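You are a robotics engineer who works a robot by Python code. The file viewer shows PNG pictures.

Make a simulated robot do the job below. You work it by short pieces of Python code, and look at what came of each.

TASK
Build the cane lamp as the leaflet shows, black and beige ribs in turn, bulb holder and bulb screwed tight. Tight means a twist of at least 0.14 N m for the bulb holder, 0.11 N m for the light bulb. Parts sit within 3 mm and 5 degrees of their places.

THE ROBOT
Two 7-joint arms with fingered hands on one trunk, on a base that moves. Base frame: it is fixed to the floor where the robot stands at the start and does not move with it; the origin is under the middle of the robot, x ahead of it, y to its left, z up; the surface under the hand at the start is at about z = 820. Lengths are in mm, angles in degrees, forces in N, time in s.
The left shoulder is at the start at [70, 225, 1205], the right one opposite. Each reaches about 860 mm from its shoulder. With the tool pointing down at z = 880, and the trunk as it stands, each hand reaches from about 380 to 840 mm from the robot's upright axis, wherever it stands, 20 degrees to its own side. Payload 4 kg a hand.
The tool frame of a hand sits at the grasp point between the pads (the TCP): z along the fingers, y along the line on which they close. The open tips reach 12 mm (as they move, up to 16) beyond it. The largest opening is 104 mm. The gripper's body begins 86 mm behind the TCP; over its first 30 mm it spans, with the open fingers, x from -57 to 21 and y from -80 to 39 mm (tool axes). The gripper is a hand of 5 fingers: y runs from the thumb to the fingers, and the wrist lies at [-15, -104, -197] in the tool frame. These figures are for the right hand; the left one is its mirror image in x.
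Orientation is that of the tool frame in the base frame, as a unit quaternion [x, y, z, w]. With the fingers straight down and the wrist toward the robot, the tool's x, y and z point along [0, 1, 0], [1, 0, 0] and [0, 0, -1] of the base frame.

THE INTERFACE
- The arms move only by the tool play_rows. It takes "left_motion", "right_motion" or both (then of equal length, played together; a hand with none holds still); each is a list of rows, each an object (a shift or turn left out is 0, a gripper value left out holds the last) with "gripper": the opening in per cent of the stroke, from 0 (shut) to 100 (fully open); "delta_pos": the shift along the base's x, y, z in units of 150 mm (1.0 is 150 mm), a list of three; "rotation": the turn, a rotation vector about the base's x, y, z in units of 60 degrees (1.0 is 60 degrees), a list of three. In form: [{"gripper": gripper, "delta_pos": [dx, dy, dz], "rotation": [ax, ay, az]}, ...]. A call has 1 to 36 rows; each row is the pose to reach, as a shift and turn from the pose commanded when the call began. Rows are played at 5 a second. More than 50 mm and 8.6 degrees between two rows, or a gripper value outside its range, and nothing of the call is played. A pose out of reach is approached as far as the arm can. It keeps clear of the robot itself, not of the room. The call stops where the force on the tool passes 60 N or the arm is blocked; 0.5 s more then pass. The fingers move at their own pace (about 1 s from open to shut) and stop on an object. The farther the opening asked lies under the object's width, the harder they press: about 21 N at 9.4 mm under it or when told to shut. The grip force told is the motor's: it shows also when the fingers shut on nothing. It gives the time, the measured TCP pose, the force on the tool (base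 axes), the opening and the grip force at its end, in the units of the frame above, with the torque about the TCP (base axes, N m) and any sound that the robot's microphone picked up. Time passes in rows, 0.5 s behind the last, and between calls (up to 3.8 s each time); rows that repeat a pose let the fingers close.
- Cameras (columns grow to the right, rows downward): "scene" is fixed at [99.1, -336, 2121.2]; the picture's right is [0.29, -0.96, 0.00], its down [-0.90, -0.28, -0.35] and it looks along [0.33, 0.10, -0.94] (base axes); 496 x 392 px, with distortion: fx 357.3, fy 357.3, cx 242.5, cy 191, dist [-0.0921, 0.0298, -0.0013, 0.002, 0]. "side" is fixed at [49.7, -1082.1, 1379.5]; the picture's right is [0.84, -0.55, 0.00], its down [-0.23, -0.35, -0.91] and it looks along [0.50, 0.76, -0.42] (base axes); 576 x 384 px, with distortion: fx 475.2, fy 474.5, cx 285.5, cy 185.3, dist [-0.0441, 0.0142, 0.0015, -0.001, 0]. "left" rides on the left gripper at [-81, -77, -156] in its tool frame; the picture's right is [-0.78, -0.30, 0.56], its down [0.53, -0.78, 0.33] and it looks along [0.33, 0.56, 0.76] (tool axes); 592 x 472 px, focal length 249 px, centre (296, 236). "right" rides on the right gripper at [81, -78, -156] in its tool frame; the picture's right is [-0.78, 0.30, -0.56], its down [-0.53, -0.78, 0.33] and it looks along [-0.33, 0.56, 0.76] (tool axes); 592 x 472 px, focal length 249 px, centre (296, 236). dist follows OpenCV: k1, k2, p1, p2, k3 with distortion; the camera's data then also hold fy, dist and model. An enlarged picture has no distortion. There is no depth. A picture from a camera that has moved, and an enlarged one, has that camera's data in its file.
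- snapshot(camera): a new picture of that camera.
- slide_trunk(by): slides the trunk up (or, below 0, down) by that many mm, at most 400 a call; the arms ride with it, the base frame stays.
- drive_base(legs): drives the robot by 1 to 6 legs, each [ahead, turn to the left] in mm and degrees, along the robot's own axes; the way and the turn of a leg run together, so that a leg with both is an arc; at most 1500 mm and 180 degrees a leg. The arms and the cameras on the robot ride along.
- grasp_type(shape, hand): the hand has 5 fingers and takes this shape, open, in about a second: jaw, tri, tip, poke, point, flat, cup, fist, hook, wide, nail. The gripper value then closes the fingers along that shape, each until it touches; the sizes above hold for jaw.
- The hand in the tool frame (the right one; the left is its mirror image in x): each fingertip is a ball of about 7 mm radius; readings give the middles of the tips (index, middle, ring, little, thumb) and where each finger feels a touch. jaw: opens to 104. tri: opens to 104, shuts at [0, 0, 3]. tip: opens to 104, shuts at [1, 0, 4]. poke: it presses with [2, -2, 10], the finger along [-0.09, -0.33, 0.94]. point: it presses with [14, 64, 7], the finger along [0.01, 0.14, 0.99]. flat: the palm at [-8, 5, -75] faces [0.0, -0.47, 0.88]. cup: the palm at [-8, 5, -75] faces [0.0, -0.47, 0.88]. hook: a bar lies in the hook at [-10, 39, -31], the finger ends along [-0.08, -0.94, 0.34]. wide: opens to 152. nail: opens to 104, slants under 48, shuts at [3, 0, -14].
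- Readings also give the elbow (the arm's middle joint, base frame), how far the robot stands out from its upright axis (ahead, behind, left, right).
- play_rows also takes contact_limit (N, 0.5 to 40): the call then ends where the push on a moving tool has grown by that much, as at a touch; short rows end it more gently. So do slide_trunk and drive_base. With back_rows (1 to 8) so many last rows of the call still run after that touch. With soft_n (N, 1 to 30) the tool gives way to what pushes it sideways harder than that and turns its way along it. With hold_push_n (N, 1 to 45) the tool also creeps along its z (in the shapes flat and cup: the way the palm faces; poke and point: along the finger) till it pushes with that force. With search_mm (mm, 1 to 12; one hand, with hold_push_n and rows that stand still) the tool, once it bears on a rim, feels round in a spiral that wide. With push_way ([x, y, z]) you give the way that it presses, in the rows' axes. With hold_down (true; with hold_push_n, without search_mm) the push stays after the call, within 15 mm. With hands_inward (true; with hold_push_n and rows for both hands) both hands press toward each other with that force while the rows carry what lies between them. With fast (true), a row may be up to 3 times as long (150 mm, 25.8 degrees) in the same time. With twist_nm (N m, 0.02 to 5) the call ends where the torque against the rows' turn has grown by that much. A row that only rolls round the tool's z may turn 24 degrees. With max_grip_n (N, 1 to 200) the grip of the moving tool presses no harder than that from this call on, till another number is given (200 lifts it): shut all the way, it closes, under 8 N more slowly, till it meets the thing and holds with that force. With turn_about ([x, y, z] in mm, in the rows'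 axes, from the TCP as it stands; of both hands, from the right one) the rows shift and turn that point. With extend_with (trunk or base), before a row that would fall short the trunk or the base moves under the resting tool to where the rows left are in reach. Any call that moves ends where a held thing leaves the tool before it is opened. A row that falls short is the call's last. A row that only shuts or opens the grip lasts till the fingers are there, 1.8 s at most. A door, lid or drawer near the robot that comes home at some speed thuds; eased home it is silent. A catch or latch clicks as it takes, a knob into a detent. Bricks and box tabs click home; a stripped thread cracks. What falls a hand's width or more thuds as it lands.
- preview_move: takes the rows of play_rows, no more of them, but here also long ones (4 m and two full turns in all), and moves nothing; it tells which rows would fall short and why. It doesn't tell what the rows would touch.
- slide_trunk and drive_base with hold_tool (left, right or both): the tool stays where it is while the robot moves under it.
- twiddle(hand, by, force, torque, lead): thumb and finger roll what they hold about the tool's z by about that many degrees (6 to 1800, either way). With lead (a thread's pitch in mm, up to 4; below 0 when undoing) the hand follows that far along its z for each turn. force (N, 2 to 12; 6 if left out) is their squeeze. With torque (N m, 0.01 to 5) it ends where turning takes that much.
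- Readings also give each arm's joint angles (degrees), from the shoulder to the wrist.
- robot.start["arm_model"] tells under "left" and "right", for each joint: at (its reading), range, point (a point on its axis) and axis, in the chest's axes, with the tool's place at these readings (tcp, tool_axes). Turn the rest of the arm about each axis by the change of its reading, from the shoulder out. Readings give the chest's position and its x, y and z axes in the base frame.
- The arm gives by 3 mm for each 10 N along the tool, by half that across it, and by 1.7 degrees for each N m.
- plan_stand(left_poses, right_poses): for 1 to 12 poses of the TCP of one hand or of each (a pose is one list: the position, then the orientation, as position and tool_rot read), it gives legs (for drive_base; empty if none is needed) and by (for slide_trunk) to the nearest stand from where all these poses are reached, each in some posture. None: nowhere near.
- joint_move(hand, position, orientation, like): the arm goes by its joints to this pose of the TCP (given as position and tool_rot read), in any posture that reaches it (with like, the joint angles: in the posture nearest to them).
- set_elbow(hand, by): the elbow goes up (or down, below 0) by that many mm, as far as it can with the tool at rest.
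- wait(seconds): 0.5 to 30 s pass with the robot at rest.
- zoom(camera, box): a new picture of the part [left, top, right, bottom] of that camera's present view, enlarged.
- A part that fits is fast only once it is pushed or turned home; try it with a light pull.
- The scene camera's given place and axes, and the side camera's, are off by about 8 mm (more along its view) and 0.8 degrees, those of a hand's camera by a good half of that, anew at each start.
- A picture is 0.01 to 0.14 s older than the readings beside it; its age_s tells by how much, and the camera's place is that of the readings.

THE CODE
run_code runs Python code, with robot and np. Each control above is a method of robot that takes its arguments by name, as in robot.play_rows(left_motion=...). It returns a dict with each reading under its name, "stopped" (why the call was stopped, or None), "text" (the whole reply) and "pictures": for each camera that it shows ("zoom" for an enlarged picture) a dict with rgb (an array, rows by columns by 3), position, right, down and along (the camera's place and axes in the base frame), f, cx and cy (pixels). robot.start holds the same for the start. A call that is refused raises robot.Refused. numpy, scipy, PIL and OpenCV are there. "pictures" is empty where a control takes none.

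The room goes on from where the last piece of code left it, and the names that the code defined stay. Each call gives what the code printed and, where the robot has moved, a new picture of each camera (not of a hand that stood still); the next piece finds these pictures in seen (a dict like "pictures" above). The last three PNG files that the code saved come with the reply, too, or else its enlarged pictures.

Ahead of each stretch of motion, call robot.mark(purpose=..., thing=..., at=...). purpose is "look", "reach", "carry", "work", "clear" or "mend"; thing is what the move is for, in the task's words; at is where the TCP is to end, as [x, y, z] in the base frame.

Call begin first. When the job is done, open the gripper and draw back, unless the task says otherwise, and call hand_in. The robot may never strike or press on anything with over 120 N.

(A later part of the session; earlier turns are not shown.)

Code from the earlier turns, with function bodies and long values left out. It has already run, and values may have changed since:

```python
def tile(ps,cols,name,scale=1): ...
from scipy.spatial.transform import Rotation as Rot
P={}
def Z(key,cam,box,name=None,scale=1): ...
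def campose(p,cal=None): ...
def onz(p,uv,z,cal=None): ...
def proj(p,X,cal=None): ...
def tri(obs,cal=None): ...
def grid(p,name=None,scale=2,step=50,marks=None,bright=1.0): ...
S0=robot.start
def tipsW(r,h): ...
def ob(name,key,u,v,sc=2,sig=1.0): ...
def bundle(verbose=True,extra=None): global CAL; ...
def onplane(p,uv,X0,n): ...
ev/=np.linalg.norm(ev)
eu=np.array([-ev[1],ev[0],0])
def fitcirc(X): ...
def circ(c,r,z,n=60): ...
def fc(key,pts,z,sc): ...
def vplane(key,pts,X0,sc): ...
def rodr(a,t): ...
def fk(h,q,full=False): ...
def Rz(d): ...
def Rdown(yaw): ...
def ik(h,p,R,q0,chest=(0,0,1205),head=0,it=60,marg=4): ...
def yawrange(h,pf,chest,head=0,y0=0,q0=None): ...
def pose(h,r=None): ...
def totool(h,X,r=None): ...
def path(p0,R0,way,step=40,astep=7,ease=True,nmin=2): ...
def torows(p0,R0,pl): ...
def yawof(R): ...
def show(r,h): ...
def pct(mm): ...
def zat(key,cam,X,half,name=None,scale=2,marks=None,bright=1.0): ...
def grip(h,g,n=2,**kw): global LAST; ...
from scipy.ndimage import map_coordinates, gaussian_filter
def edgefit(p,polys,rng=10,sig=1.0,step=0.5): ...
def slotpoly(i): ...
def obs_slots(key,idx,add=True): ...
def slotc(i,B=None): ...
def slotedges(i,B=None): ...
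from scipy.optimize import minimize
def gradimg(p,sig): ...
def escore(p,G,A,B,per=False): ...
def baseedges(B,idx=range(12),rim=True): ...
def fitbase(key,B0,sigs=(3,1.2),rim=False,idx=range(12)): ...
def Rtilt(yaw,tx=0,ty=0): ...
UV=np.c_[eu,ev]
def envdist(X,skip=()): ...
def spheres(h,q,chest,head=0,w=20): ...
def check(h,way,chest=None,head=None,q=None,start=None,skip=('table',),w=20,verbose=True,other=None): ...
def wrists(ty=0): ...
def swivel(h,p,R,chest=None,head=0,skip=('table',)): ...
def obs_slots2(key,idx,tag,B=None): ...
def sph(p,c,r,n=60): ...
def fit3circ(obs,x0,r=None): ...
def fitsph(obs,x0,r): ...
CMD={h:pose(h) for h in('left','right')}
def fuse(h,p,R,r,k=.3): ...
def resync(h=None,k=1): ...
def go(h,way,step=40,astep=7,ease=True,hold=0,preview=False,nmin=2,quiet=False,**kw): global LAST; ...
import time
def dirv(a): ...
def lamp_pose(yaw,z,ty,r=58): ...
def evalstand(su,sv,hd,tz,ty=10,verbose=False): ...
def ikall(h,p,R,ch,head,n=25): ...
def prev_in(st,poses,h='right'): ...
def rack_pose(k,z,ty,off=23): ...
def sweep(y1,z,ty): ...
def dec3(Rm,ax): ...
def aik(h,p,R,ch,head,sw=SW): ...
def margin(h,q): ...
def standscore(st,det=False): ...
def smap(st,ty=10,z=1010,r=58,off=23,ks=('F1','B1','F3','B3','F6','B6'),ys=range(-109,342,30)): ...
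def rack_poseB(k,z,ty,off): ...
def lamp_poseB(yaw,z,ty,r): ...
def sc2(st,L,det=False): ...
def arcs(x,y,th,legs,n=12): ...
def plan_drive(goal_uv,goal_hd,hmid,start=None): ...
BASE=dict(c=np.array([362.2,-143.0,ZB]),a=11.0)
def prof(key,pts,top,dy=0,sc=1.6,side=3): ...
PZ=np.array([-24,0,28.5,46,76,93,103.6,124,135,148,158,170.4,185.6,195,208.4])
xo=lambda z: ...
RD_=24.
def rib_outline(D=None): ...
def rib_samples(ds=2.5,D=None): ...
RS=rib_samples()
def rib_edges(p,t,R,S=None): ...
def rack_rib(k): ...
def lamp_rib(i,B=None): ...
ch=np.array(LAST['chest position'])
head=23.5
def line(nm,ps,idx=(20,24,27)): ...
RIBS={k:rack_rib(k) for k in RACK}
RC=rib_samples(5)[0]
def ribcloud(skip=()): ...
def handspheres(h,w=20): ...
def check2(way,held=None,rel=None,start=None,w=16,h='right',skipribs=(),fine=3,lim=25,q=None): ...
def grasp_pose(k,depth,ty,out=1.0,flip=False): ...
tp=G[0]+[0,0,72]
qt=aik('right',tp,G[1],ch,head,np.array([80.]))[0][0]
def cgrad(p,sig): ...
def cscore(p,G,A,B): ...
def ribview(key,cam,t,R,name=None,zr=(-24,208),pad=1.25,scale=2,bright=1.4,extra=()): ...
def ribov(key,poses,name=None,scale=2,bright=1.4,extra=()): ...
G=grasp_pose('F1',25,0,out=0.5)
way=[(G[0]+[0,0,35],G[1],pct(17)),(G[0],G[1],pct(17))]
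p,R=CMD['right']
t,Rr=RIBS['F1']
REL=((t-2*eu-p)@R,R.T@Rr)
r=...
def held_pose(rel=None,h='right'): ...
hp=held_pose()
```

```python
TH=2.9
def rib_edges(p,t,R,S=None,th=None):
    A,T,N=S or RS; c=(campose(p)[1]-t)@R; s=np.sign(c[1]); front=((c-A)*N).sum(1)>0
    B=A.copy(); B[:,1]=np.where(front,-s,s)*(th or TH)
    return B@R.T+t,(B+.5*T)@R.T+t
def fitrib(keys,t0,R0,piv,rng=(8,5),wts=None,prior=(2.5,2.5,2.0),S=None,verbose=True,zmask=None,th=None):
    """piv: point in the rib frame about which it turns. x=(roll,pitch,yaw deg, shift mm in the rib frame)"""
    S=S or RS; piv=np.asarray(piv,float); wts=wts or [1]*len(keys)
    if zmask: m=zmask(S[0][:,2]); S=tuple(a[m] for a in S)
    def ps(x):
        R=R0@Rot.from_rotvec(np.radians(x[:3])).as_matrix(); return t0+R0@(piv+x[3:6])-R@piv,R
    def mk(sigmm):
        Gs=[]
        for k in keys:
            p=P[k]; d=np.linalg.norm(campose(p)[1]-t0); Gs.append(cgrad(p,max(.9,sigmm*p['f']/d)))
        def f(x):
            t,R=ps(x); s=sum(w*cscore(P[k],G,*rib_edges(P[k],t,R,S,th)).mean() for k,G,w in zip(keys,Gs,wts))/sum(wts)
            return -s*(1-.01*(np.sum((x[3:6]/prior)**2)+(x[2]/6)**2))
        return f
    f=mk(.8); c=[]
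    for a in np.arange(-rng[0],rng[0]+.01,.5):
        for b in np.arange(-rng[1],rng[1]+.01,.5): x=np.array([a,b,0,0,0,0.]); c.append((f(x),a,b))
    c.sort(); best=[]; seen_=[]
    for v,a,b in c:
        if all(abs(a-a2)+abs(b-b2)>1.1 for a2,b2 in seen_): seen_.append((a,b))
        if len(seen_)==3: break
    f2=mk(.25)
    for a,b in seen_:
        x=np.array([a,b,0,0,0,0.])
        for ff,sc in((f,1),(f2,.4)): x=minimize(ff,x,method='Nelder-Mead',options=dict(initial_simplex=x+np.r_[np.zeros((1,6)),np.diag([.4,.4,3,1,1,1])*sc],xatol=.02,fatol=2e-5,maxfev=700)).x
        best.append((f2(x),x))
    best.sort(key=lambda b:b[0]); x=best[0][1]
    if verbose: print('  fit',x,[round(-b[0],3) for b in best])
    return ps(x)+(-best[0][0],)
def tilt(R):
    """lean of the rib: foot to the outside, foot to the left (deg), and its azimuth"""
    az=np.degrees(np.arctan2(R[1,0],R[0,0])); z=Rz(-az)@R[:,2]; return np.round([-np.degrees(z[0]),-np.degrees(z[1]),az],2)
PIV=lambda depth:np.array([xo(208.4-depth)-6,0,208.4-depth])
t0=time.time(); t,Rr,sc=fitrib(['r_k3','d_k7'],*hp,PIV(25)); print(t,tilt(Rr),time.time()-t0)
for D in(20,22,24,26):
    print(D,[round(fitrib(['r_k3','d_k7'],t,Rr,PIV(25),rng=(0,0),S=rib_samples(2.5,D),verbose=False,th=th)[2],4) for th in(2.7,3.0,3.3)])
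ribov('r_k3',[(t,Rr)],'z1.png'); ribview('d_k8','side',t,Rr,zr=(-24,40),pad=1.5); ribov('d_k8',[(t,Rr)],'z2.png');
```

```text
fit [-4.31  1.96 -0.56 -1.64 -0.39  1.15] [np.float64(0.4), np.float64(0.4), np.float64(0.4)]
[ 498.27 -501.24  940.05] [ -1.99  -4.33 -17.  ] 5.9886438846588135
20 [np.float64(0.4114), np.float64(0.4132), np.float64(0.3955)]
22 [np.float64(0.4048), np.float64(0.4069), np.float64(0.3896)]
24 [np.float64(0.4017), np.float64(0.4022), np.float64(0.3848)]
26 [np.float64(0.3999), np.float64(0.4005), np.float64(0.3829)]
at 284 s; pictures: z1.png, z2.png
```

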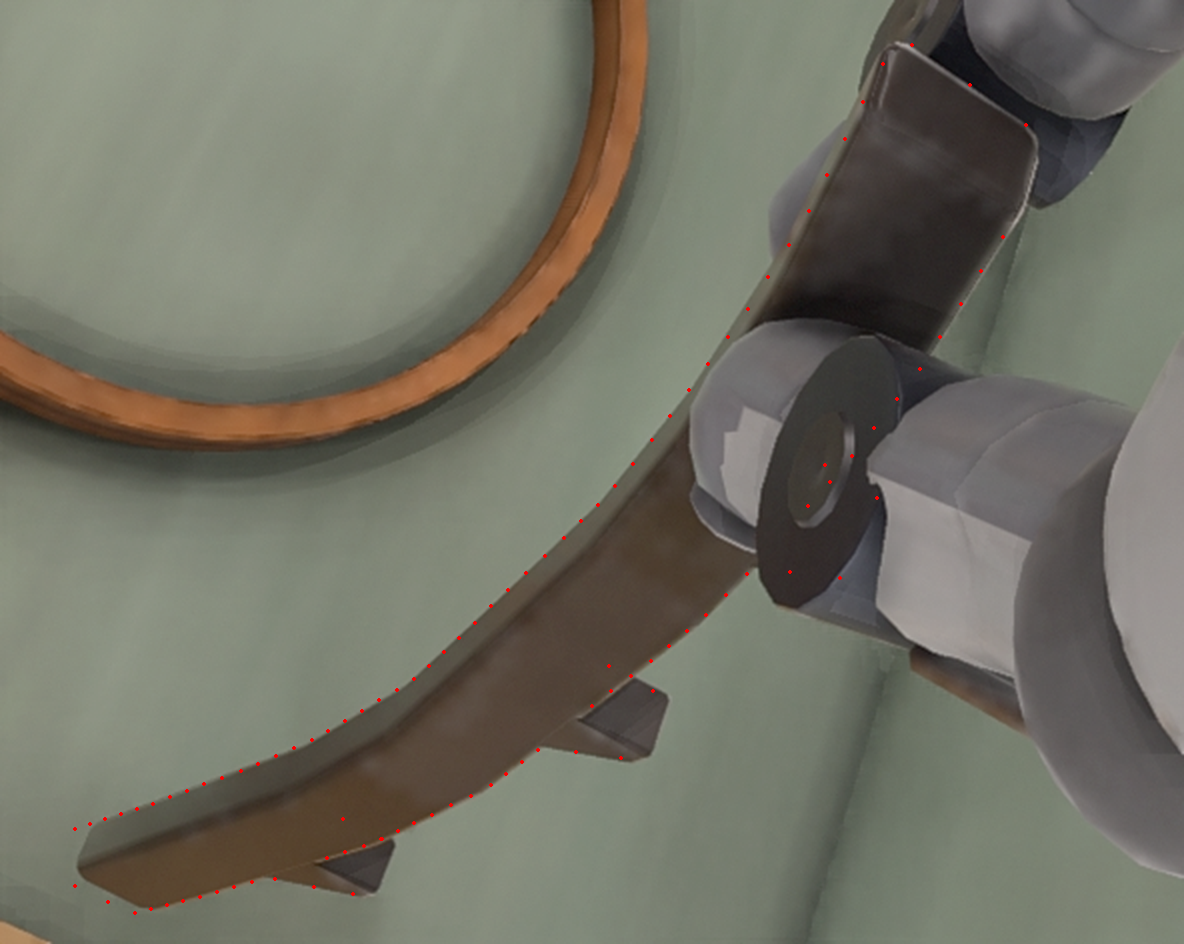

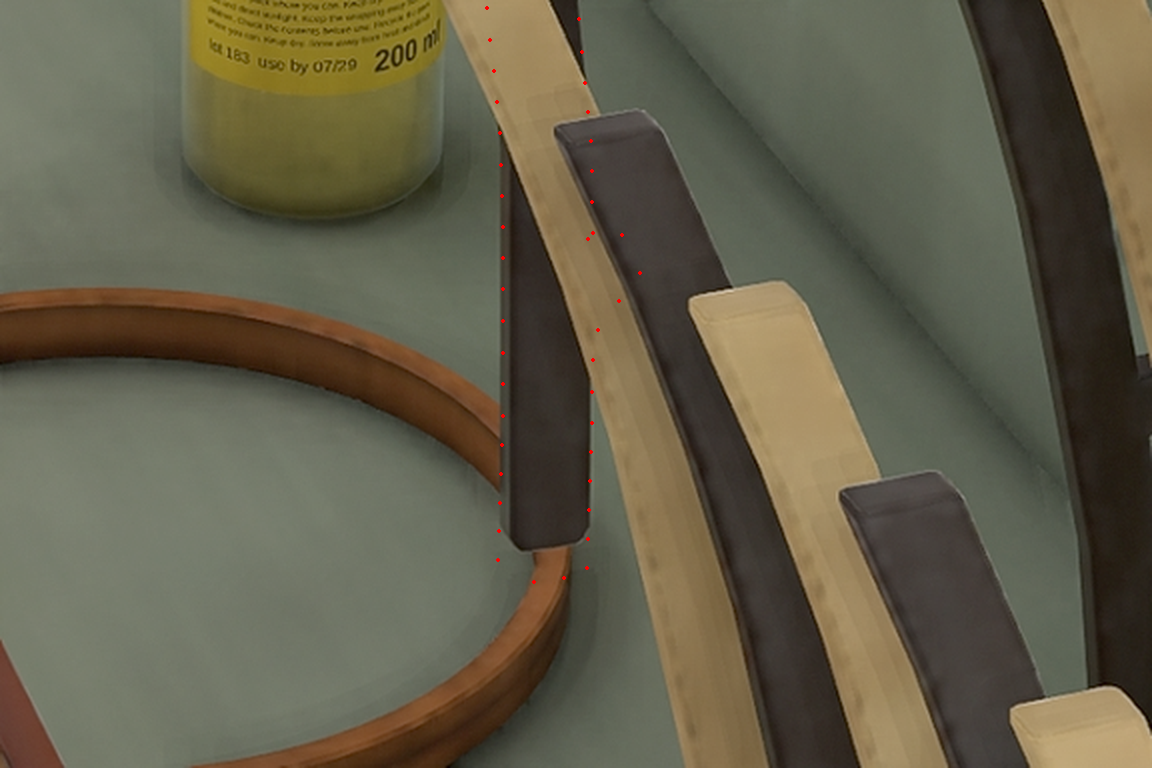

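```python
def rib_outline(D=None):
    D=D or RD_; o=[(4.8,-D),(6.,-D+1.5),(6.,0)]
    for (zt,zb,nxt) in((28.7,15.5,[46,60,76]),(103.6,93,[114,124,135]),(158,148,[170.4,185.6,195,208.4])):
        o+=[(xo(zb),zb),(xo(zt)+8.3,zt-2.7),(xo(zt)+8.1,zt),(xo(zt),zt)]+[(xo(z),z) for z in nxt]
    o+=[(xo(z)-12,z) for z in PZ[:0:-1]]+[(-6.,-D+1.5),(-4.8,-D)]
    return np.array(o)
for D in(18,19,20,21):
    f=fitrib(['r_k3','d_k7','d_k8'],t,Rr,PIV(25),rng=(0,0),S=rib_samples(1.5,D),verbose=False); print(D,f[0],tilt(f[1]),round(f[2],4))
```

```text
18 [ 497.91 -501.41  939.98] [ -2.08  -4.4  -17.04] 0.3214
19 [ 498.04 -501.3   940.15] [ -2.03  -4.32 -17.07] 0.3217
20 [ 498.02 -501.25  941.14] [ -1.89  -4.17 -16.95] 0.3206
21 [ 498.07 -501.21  941.03] [ -1.89  -4.15 -17.02] 0.317
at 284 s; pictures: none, as the robot has not moved
```

```python
RD_=19.2; RS=rib_samples(2.0); RC=rib_samples(5)[0]
t,Rr,sc=fitrib(['r_k3','d_k7','d_k8'],t,Rr,PIV(25),rng=(0,0))
def setrel(t,Rr,h='right'):
    global REL
    p,R=pose(h); REL=((t-p)@R,R.T@Rr); return REL
setrel(t,Rr); print(REL[0])
def tcp_for(t,R,rel=None):
    rel=rel or REL; Rt=R@rel[1].T; return t-Rt@rel[0],Rt
def orbit(phi,dr,h): return BASE['c']+(80.8+dr)*dirv(phi)+[0,0,h],Rz(phi)
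def uvz(u,v,z): return np.r_[(UV@[u,v])[:2],z]
phi=BASE['a']-90
way=[tcp_for(uvz(550,225,945),Rz(-45)),tcp_for(*orbit(phi+6,22,70)),tcp_for(*orbit(phi,0,45)),tcp_for(*orbit(phi,0,27))]
check2(way,'F1',REL); go('right',way,preview=True);
```

```text
fit [ 0.02 -0.02  0.17 -0.32 -0.39  0.57] [np.float64(0.324)]
[-26.01 -14.85 184.86]
  ik 0 [  29.   29.  -53.  126.    2. -103.   65.] [((22.2, '', '29/29'), 'rib-ltube')]
11 every row is in reach
at 284 s; pictures: scene, side
```

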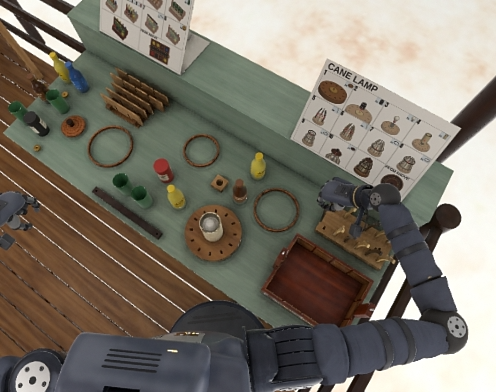

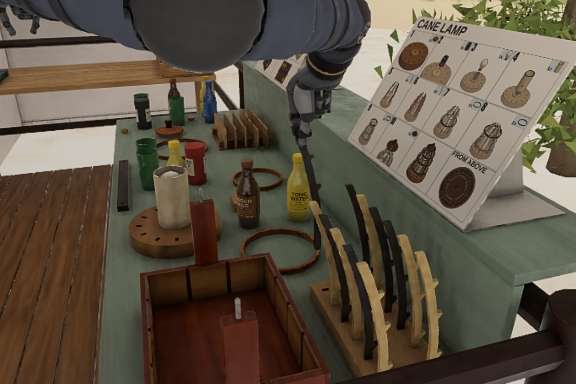

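```python
r=go('right',way,step=32,astep=6); print(r['right_joint angles'],r['right_elbow'])
def visible_slots(key,skip=()):
    p=P[key]; H,W=p['rgb'].shape[:2]; out=[]
    for i in range(12):
        u=proj(p,slotc(i))
        if i not in skip and 15<u[0]<W-15 and 15<u[1]<H-15: out.append(i)
    return out
hp=held_pose()
ribview('r_k4','right',*hp,pad=1.3); ribview('r_k5','right',*hp,zr=(-24,30),pad=1.6); ribview('d_k9','side',*hp,pad=1.3); zat('r_kb','right',BASE['c'],120)
t,Rr,sc=fitrib(['r_k4','d_k9'],*hp,PIV(25),rng=(4,4)); print(t,tilt(Rr),sc)
print(fitbase('r_kb',BASE),fitbase('d_k9',BASE,idx=[4,5,6,7,8]))
se=baseedges(BASE,[3],False)[0]
ribov('r_k5',[(t,Rr)],'z1.png',extra=[se]); ribov('d_k9',[(t,Rr)],'z2.png',extra=[se]); ribov('r_k4',[(t,Rr)],'z3.png',1.5);
```

```text
right t 287.5 p [ 370.4 -189.8 1065.4] yaw 11.3 z [ 0.08 -0.02 -1.  ] F [-0.8, -0.2, 0.3] M [0.0, -0.01, -0.01] w 4.4 gf 11.7 stop: None
   | right_touch: [[3.2, 3.9, 3.6], -, -, -, [2.7, -3.8, 2.2]]
   | right joints allow a turn about the tool's z of: [40.0, -260.0]
[20.5, 23.0, -47.7, 123.1, -6.1, -100.7, 59.0] [219.8, -505.1, 1132.3]
  fit [-0.06  0.46  1.58  0.91  2.65 -1.72] [np.float64(0.353), np.float64(0.296), np.float64(0.295)]
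[ 378.23 -221.41  879.05] [ -0.17  -0.43 -77.66] 0.35312937518729737
({'c': array([ 362.92, -142.57,  852.91]), 'a': np.float64(11.019818012678098)}, np.float64(0.4185963524054009)) ({'c': array([ 362.5 , -142.48,  852.91]), 'a': np.float64(10.970390137116091)}, np.float64(0.6298298290426234))
at 287 s; pictures: scene, right, side, z1.png, z2.png, z3.png
```

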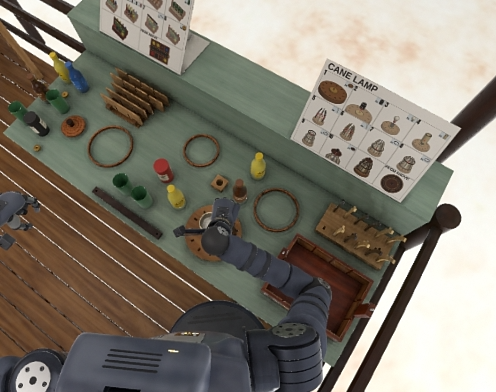

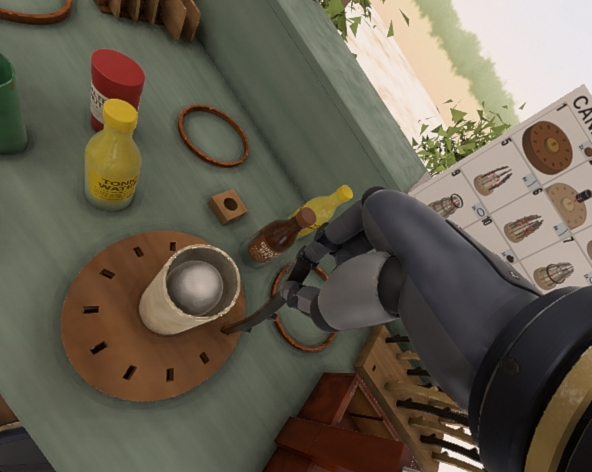

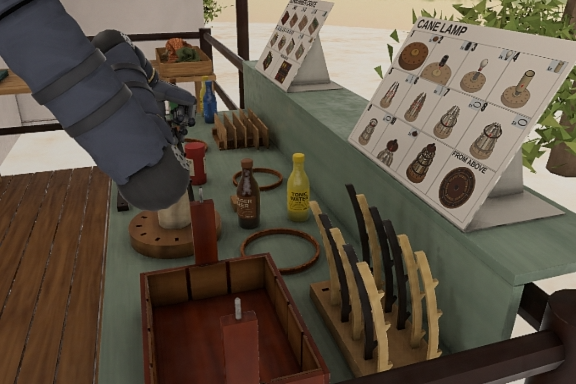

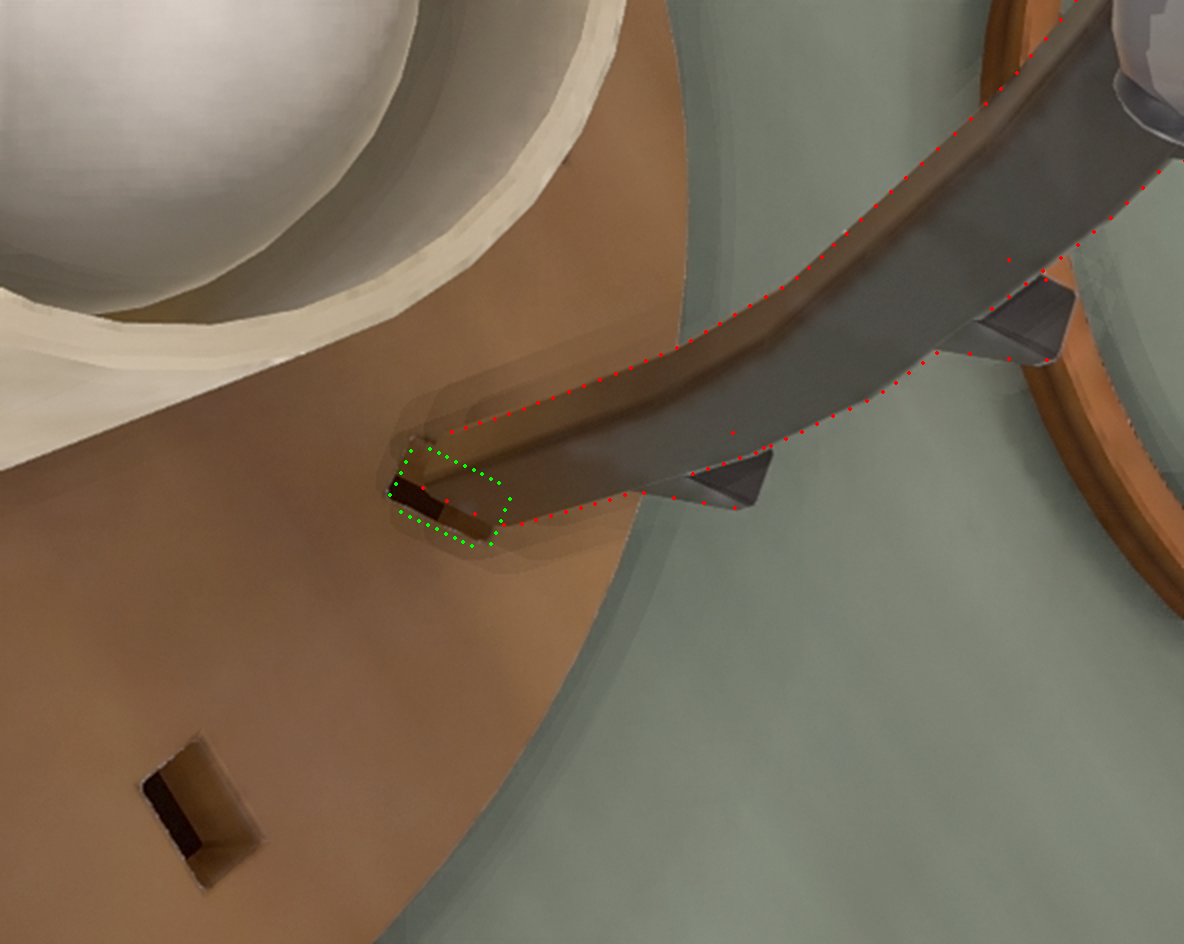

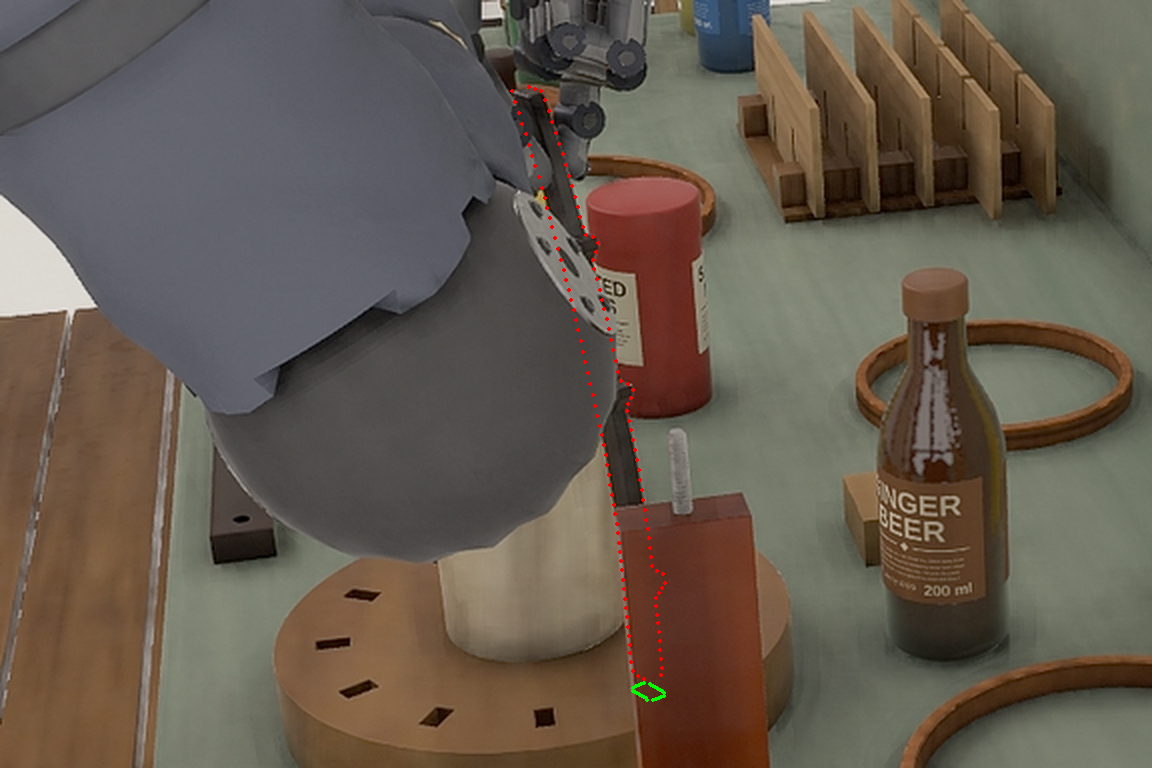

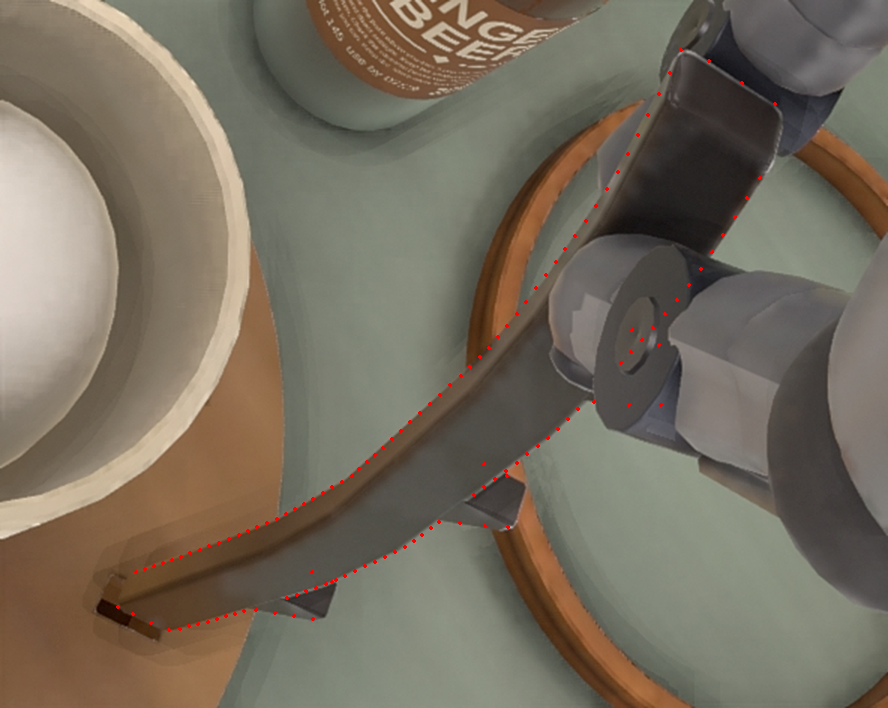

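```python
def insert(i,t,Rr,Bm,depth=30,limit=3):
    """t,Rr: rib as measured now; Bm: base as measured by the same camera"""
    rel=((t-CMD['right'][0])@CMD['right'][1],CMD['right'][1].T@Rr); ts,Rs=lamp_rib(i,Bm)
    way=[tcp_for(ts+[0,0,RD_+3],Rs,rel),tcp_for(ts+[0,0,RD_-depth],Rs,rel)]
    p0=CMD['right'][0].copy(); print('  correction of the foot',(ts-(t-RD_*Rr[:,2]))[:2].round(2))
    r=go('right',way,step=3,astep=1,ease=False,contact_limit=limit)
    p,R=CMD['right']; tt=p+R@rel[0]; print('  foot is %.1f mm into the slot'%(ts[2]-tt[2]+RD_)); return r,rel
Bm=fitbase('r_kb',BASE)[0]
r,REL=insert(3,t,Rr,Bm)
hp=held_pose(); ribview('r_k6','right',*hp,zr=(-24,30),pad=1.6); ribov('r_k6',[lamp_rib(3,Bm)],'z1.png');
```

```text
correction of the foot [ 0.28 -0.49]
right t 289.0 p [ 371.1 -190.  1056.6] yaw 10.4 z [ 0.08 -0.02 -1.  ] F [0.3, 0.2, 1.9] M [0.0, -0.01, -0.05] w 4.4 gf 12.0 stop: stopped in row 5 (right hand): the force on the tool changed by as much as was asked; the commanded pose now lies on the row's line, as far along as the tool got
   | right_touch: [[3.3, 2.8, 3.9], -, -, -, [2.1, -4.3, 2.3]]
   | right joints allow a turn about the tool's z of: [40.0, -270.0]
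   | stopped in row 5 (right hand): the force on the tool changed by as much as was asked; the commanded pose now lies on the row's line, as far along as the tool got
  foot is 1.2 mm into the slot
at 289 s; pictures: scene, right, side, z1.png
```

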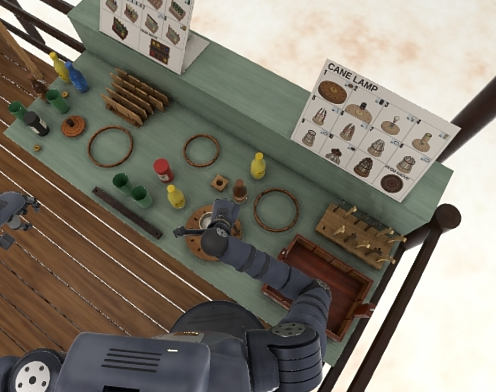

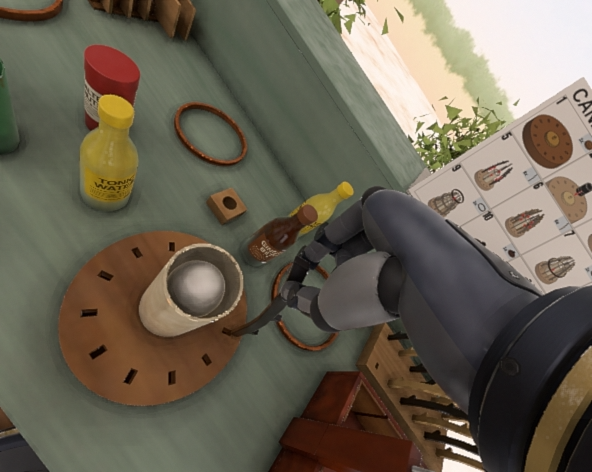

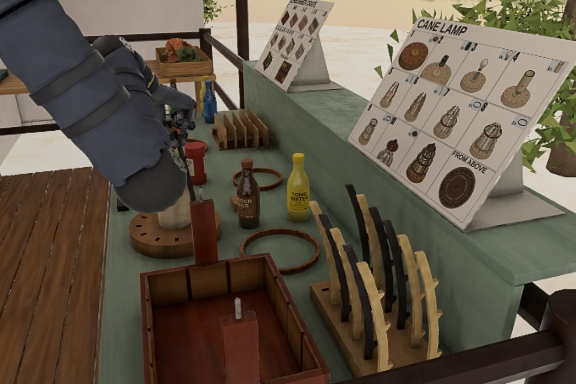

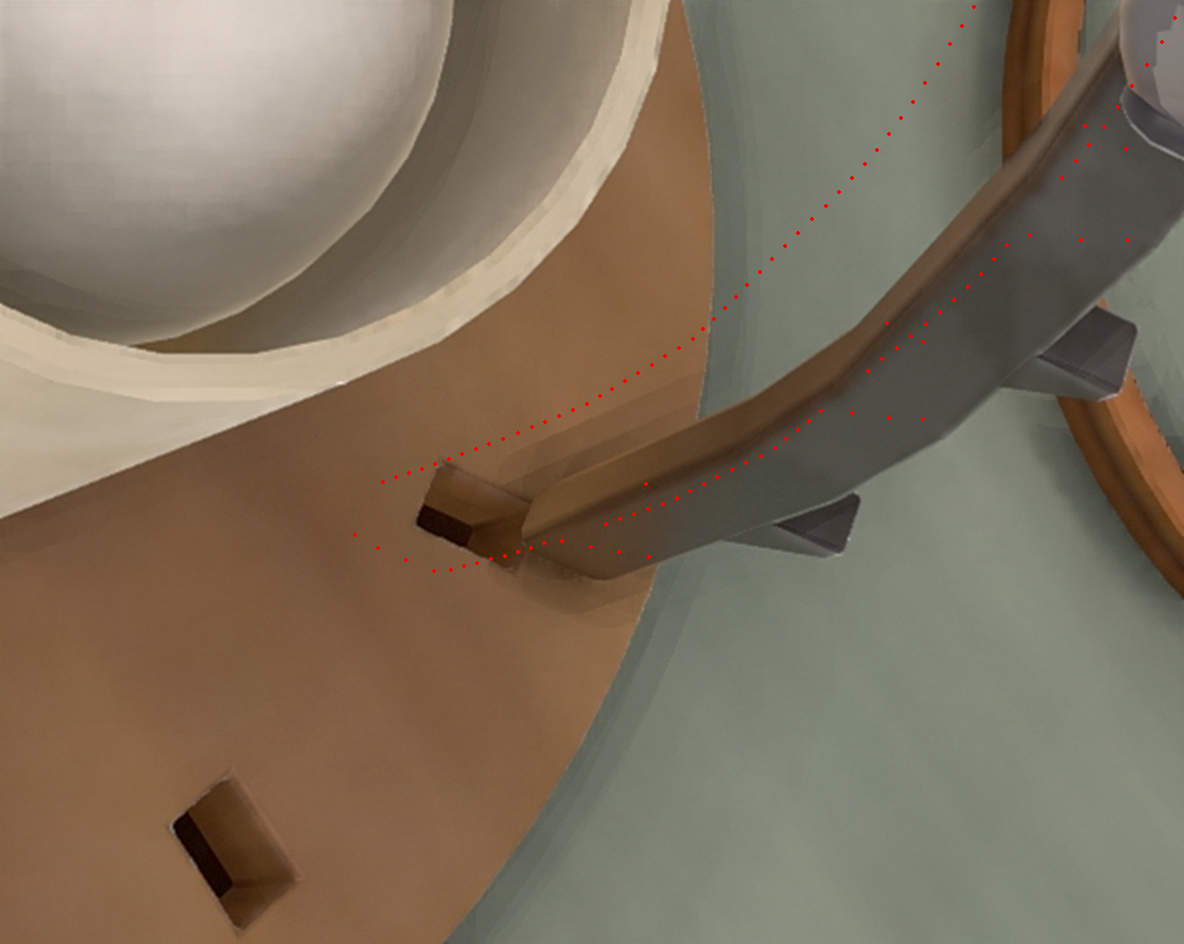

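```python
ribview('r_k7','right',*hp,pad=1.3); ribview('d_k10','side',*hp,pad=1.3); zat('r_kb2','right',BASE['c'],120)
Bm2=fitbase('r_kb2',BASE)[0]; print(Bm2)
t2,R2,sc=fitrib(['r_k7','r_k6'],*hp,PIV(25),rng=(4,6)); print(t2,tilt(R2),sc,'foot',t2-RD_*R2[:,2])
t3,R3,sc=fitrib(['r_k7','r_k6','d_k10'],t2,R2,PIV(25),rng=(0,0)); print(t3,tilt(R3),sc,'foot',t3-RD_*R3[:,2])
ta,Ra,sc=fitrib(['r_k4','r_k5'],t,Rr,PIV(25),rng=(0,0)); print('before',ta,tilt(Ra),sc,'foot',ta-RD_*Ra[:,2])
ribov('r_k6',[(t2,R2)],'z1.png',extra=[baseedges(Bm2,[3,4],False)[0]]);
def crop(key,X,half,sc,marks=None,bright=1.6):
    p=P[key]; u=proj(p,X); im=grid(p,None,sc,marks=marks,bright=bright); x,y=(u*sc).astype(int); h=int(half*sc); return im[max(0,y-h):y+h,max(0,x-h):x+h]
tile([crop('r_k5',slotc(3),60,5),crop('r_k6',slotc(3),60,5)],2,'z2.png')
```

```text
{'c': array([ 363.3 , -144.11,  852.91]), 'a': np.float64(11.019544875298909)}
  fit [ 0.06 -3.06  2.64  1.47 -1.    1.38] [np.float64(0.304), np.float64(0.303), np.float64(0.298)]
[ 381.41 -231.87  874.54] [  2.94  -0.19 -76.05] 0.30418872377161466 foot [ 381.59 -232.84  855.37]
  fit [-0.06  0.12 -0.82  0.01  0.43  0.76] [np.float64(0.321)]
[ 381.03 -231.53  875.2 ] [  2.82  -0.21 -76.87] 0.32089814133940625 foot [ 381.17 -232.46  856.02]
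  fit [-0.09  0.13  0.22  0.04 -0.11  0.07] [np.float64(0.312)]
before [ 377.89 -221.09  879.04] [ -0.31  -0.52 -77.44] 0.3121364439092765 foot [ 377.7  -221.03  859.84]
at 289 s; pictures: z1.png, z2.png
```

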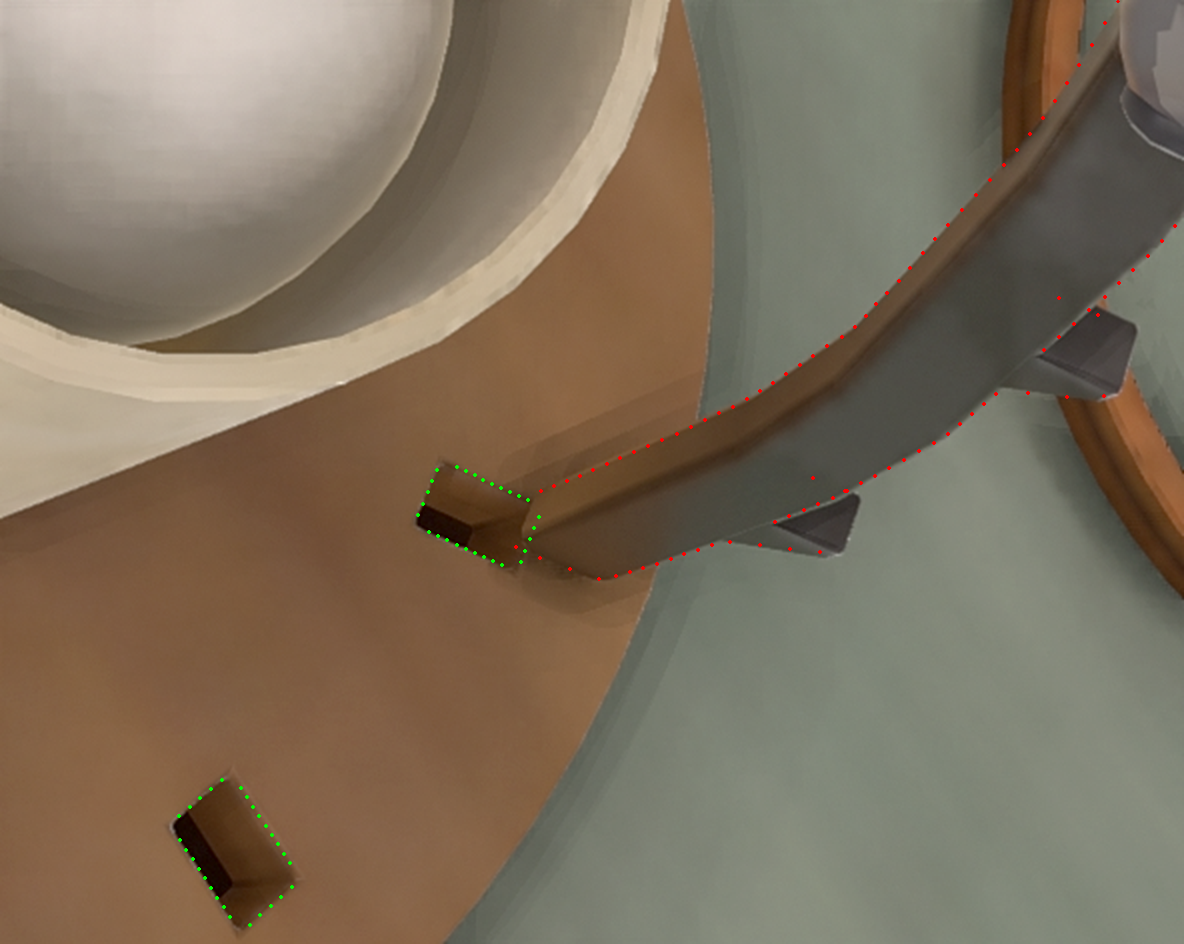

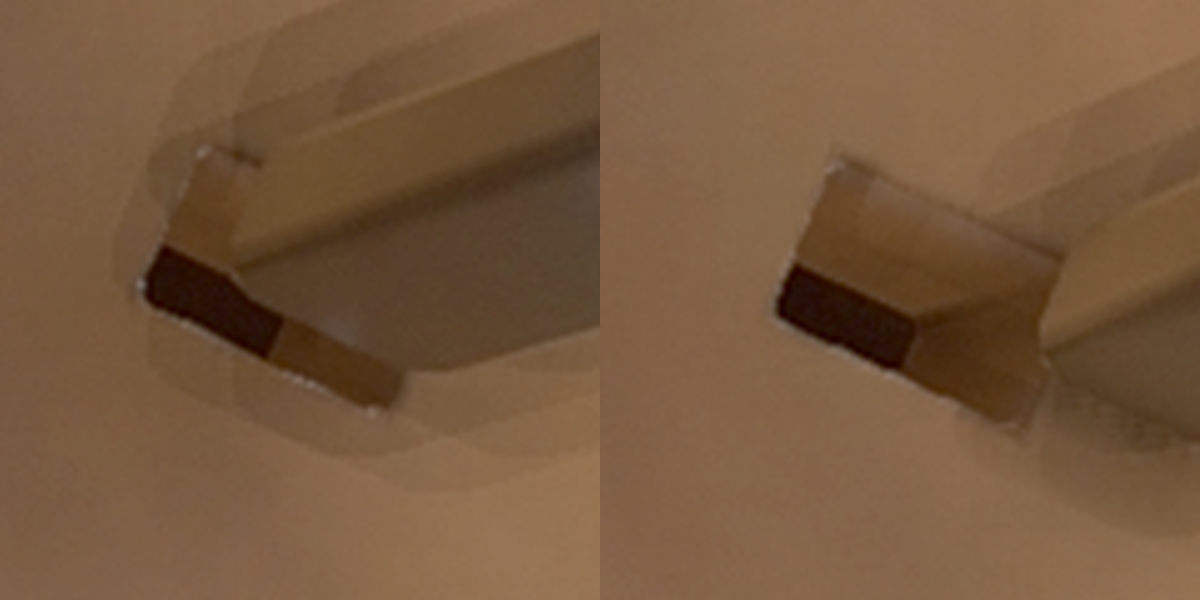

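```python
def fitbase4(key,B0,idx=range(12),rim=True,sigs=(2,1.0)):
    p=P[key]; A0,B1=baseedges(dict(c=np.zeros(3),a=0),idx,rim); x=np.r_[B0['c'],B0['a']]; cpos=campose(p)[1]; d=(B0['c']-cpos)/(B0['c']-cpos)[2]
    for sg in sigs:
        G=gradimg(p,sg)
        def f(x):
            R=Rz(x[3]); return -escore(p,G,A0@R.T+x[:3],B1@R.T+x[:3])
        sim=np.array([[0,0,0,0],[.3,0,0,0],[0,.3,0,0],np.r_[d*.6,0],[0,0,0,.2]])*sg
        x=minimize(f,x,method='Nelder-Mead',options=dict(initial_simplex=x+sim,xatol=.01,fatol=1e-6,maxfev=1200)).x
    return dict(c=x[:3],a=x[3]),-f(x)
for k in('r_kb','r_kb2','r_b10','r_b9','r_b4','s_b8','d_b9'):
    B=fitbase(k,BASE)[0]; print(k,fitbase4(k,B,rim=False),fitbase4(k,B,rim=True)[0]['c'])
```

```text
r_kb ({'c': array([ 363.17, -142.6 ,  851.76]), 'a': np.float64(11.026074818023076)}, np.float64(0.442836990666667)) [ 362.79 -142.55  853.05]
r_kb2 ({'c': array([ 363.36, -144.09,  852.77]), 'a': np.float64(11.022262097143281)}, np.float64(0.453521952687541)) [ 363.3  -144.14  853.01]
r_b10 ({'c': array([ 362.96, -141.58,  851.9 ]), 'a': np.float64(11.02191048614706)}, np.float64(0.5401709818845191)) [ 362.87 -141.79  852.24]
r_b9 ({'c': array([ 362.77, -143.26,  851.29]), 'a': np.float64(10.930138764919029)}, np.float64(0.4801499728911687)) [ 362.46 -143.46  852.51]
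r_b4 ({'c': array([ 362.44, -142.99,  852.75]), 'a': np.float64(11.09637482061978)}, np.float64(0.4415568062701979)) [ 362.37 -143.08  852.91]
s_b8 ({'c': array([ 363.41, -142.04,  847.44]), 'a': np.float64(10.971562996393455)}, np.float64(0.5395234552132616)) [ 362.87 -142.43  849.89]
d_b9 ({'c': array([ 363.61, -138.67,  850.87]), 'a': np.float64(11.02646301147978)}, np.float64(0.33847586891949166)) [ 363.23 -139.7   851.41]
at 289 s; pictures: none, as the robot has not moved
```

```python
ZBIAS=2.5
def debias(t,Rr,key):
    c=campose(P[key])[1]; f=t-RD_*Rr[:,2]; d=(f-c)/abs((f-c)[2]); return t+d*ZBIAS
def relcmd(t,Rr): return ((t-CMD['right'][0])@CMD['right'][1],CMD['right'][1].T@Rr)
robot.mark(purpose='mend',thing='black rib',at=[371,-190,1040])
REL=relcmd(debias(t2,R2,'r_k6'),R2); ts,Rs=lamp_rib(3,Bm2); p,R=CMD['right']
r=go('right',[(p+[0,0,5],R),tcp_for(ts+[0,0,RD_+4]-1.0*Rs[:,0],Rs)],step=4,astep=1.2,hold=1)
def measure(i,depth,rng=(2,3),cams=('right',),out=True):
    global REL
    p,R=CMD['right']; hp=(p+R@REL[0],R@REL[1])
    ribview('m1','right',*hp,pad=1.3); ribview('m2','right',*hp,zr=(-24,30),pad=1.6); zat('mb','right',BASE['c'],120); keys=['m1','m2']
    if 'side' in cams: ribview('m3','side',*hp,pad=1.3); keys.append('m3')
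    Bm,sb=fitbase('mb',BASE,rim=True); t,Rr,sc=fitrib(keys,*hp,PIV(depth),rng=rng); td=debias(t,Rr,'m2'); ts,Rs=lamp_rib(i,Bm)
    e=(td-RD_*Rr[:,2]-ts)@Rs; print('  base',Bm['c'],round(Bm['a'],2),round(sb,2),'| foot from slot (out,left,up)',e.round(2),'lean',tilt(Rr),'az wanted %.1f'%tilt(Rs)[2])
    se=baseedges(Bm,[i,(i+1)%12,(i-1)%12],False)[0]
    if out: tile([ribov('m2',[(t,Rr)],None,1.3,1.5,extra=[se]),ribov('m1',[(t,Rr)],None,1.3,1.5)],2,'z1.png')
    REL=relcmd(td,Rr); return Bm,e
Bm,e=measure(3,25)
```

```text
right t 290.8 p [ 371.9 -189.4 1063.7] yaw 6.9 z [ 0.08  0.02 -1.  ] F [0.2, -0.2, -0.5] M [0.01, 0.01, 0.0] w 4.4 gf 12.1 stop: None
   | right_touch: [[3.2, 3.0, 3.5], -, -, -, [2.0, -4.0, 2.8]]
   | right joints allow a turn about the tool's z of: [40.0, -270.0]
  fit [ 0.13  2.54 -2.18 -0.59 -0.55  1.94] [np.float64(0.31), np.float64(0.31), np.float64(0.31)]
  base [ 362.45 -144.05  852.91] 10.9 0.35 | foot from slot (out,left,up) [-9.2   0.8   2.38] lean [ -2.48   0.14 -81.28] az wanted -79.1
at 291 s; pictures: scene, right, side, z1.png
```

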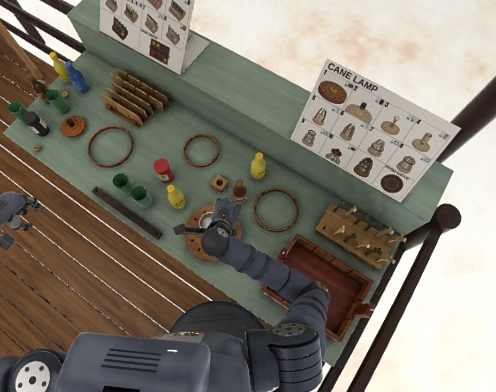

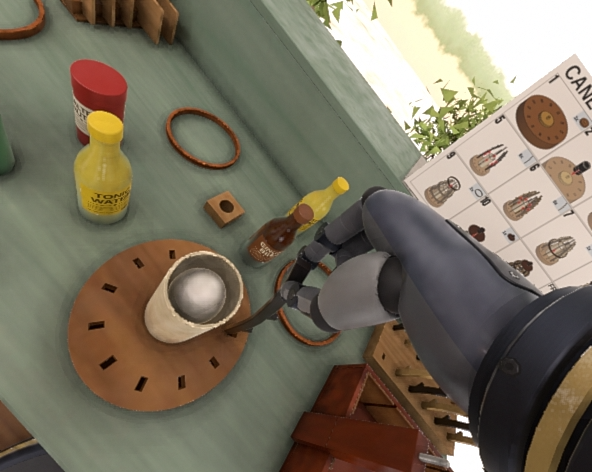

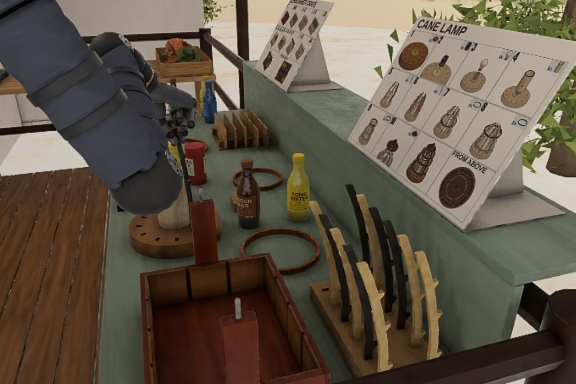

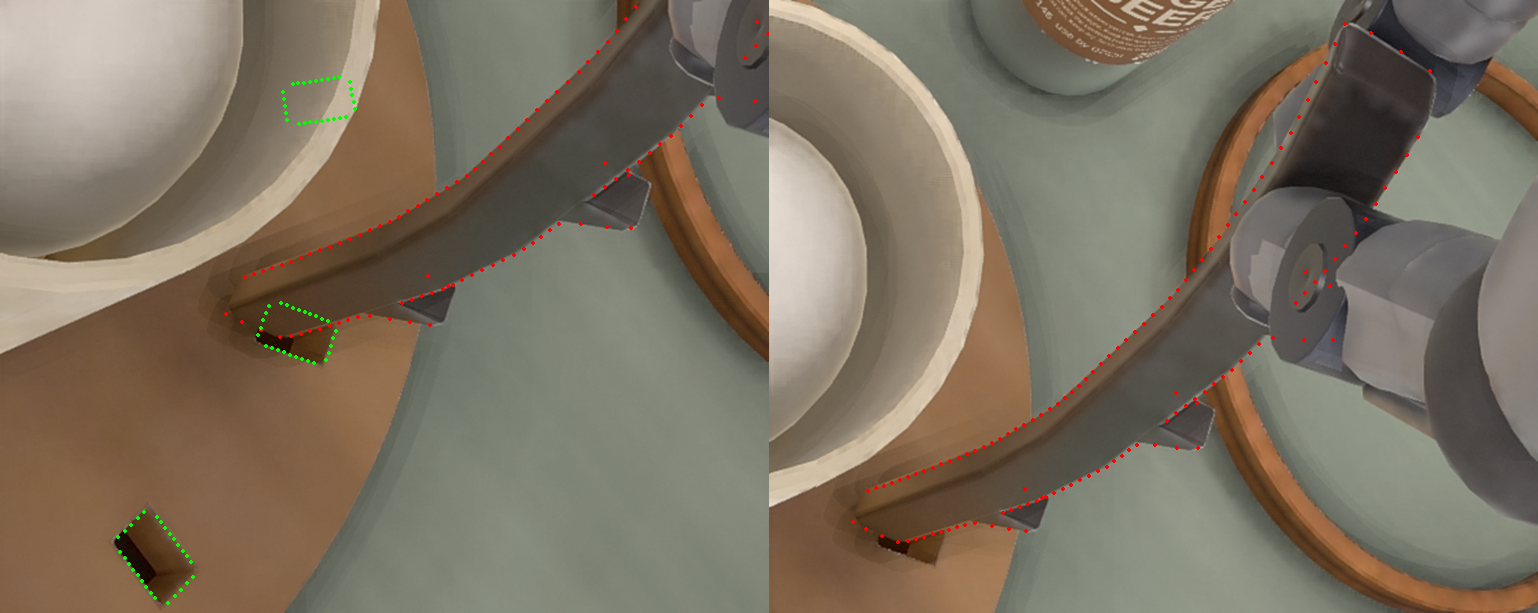

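```python
def align(i,Bm,h=3.0,inw=0.6):
    ts,Rs=lamp_rib(i,Bm); return tcp_for(ts+[0,0,RD_+h]-inw*Rs[:,0],Rs)
r=go('right',[align(3,Bm,3.5)],step=4,astep=1.2,hold=1)
Bm,e=measure(3,25,rng=(1,1))
```

```text
right t 292.1 p [ 370.  -189.7 1063.7] yaw 9.2 z [ 0.08 -0.01 -1.  ] F [-0.1, 0.2, 0.2] M [0.02, 0.02, 0.0] w 4.4 gf 12.1 stop: None
   | right_touch: [[2.7, 3.2, 3.3], -, -, -, [2.2, -3.6, 2.8]]
   | right joints allow a turn about the tool's z of: [40.0, -270.0]
  fit [-0.16  0.36 -0.06  1.56  0.45  0.66] [np.float64(0.305), np.float64(0.301), np.float64(0.301)]
  base [ 363.38 -145.49  852.91] 10.95 0.35 | foot from slot (out,left,up) [-0.99 -0.17  1.69] lean [ -0.4   -0.14 -79.26] az wanted -79.0
at 292 s; pictures: scene, side, z1.png
```

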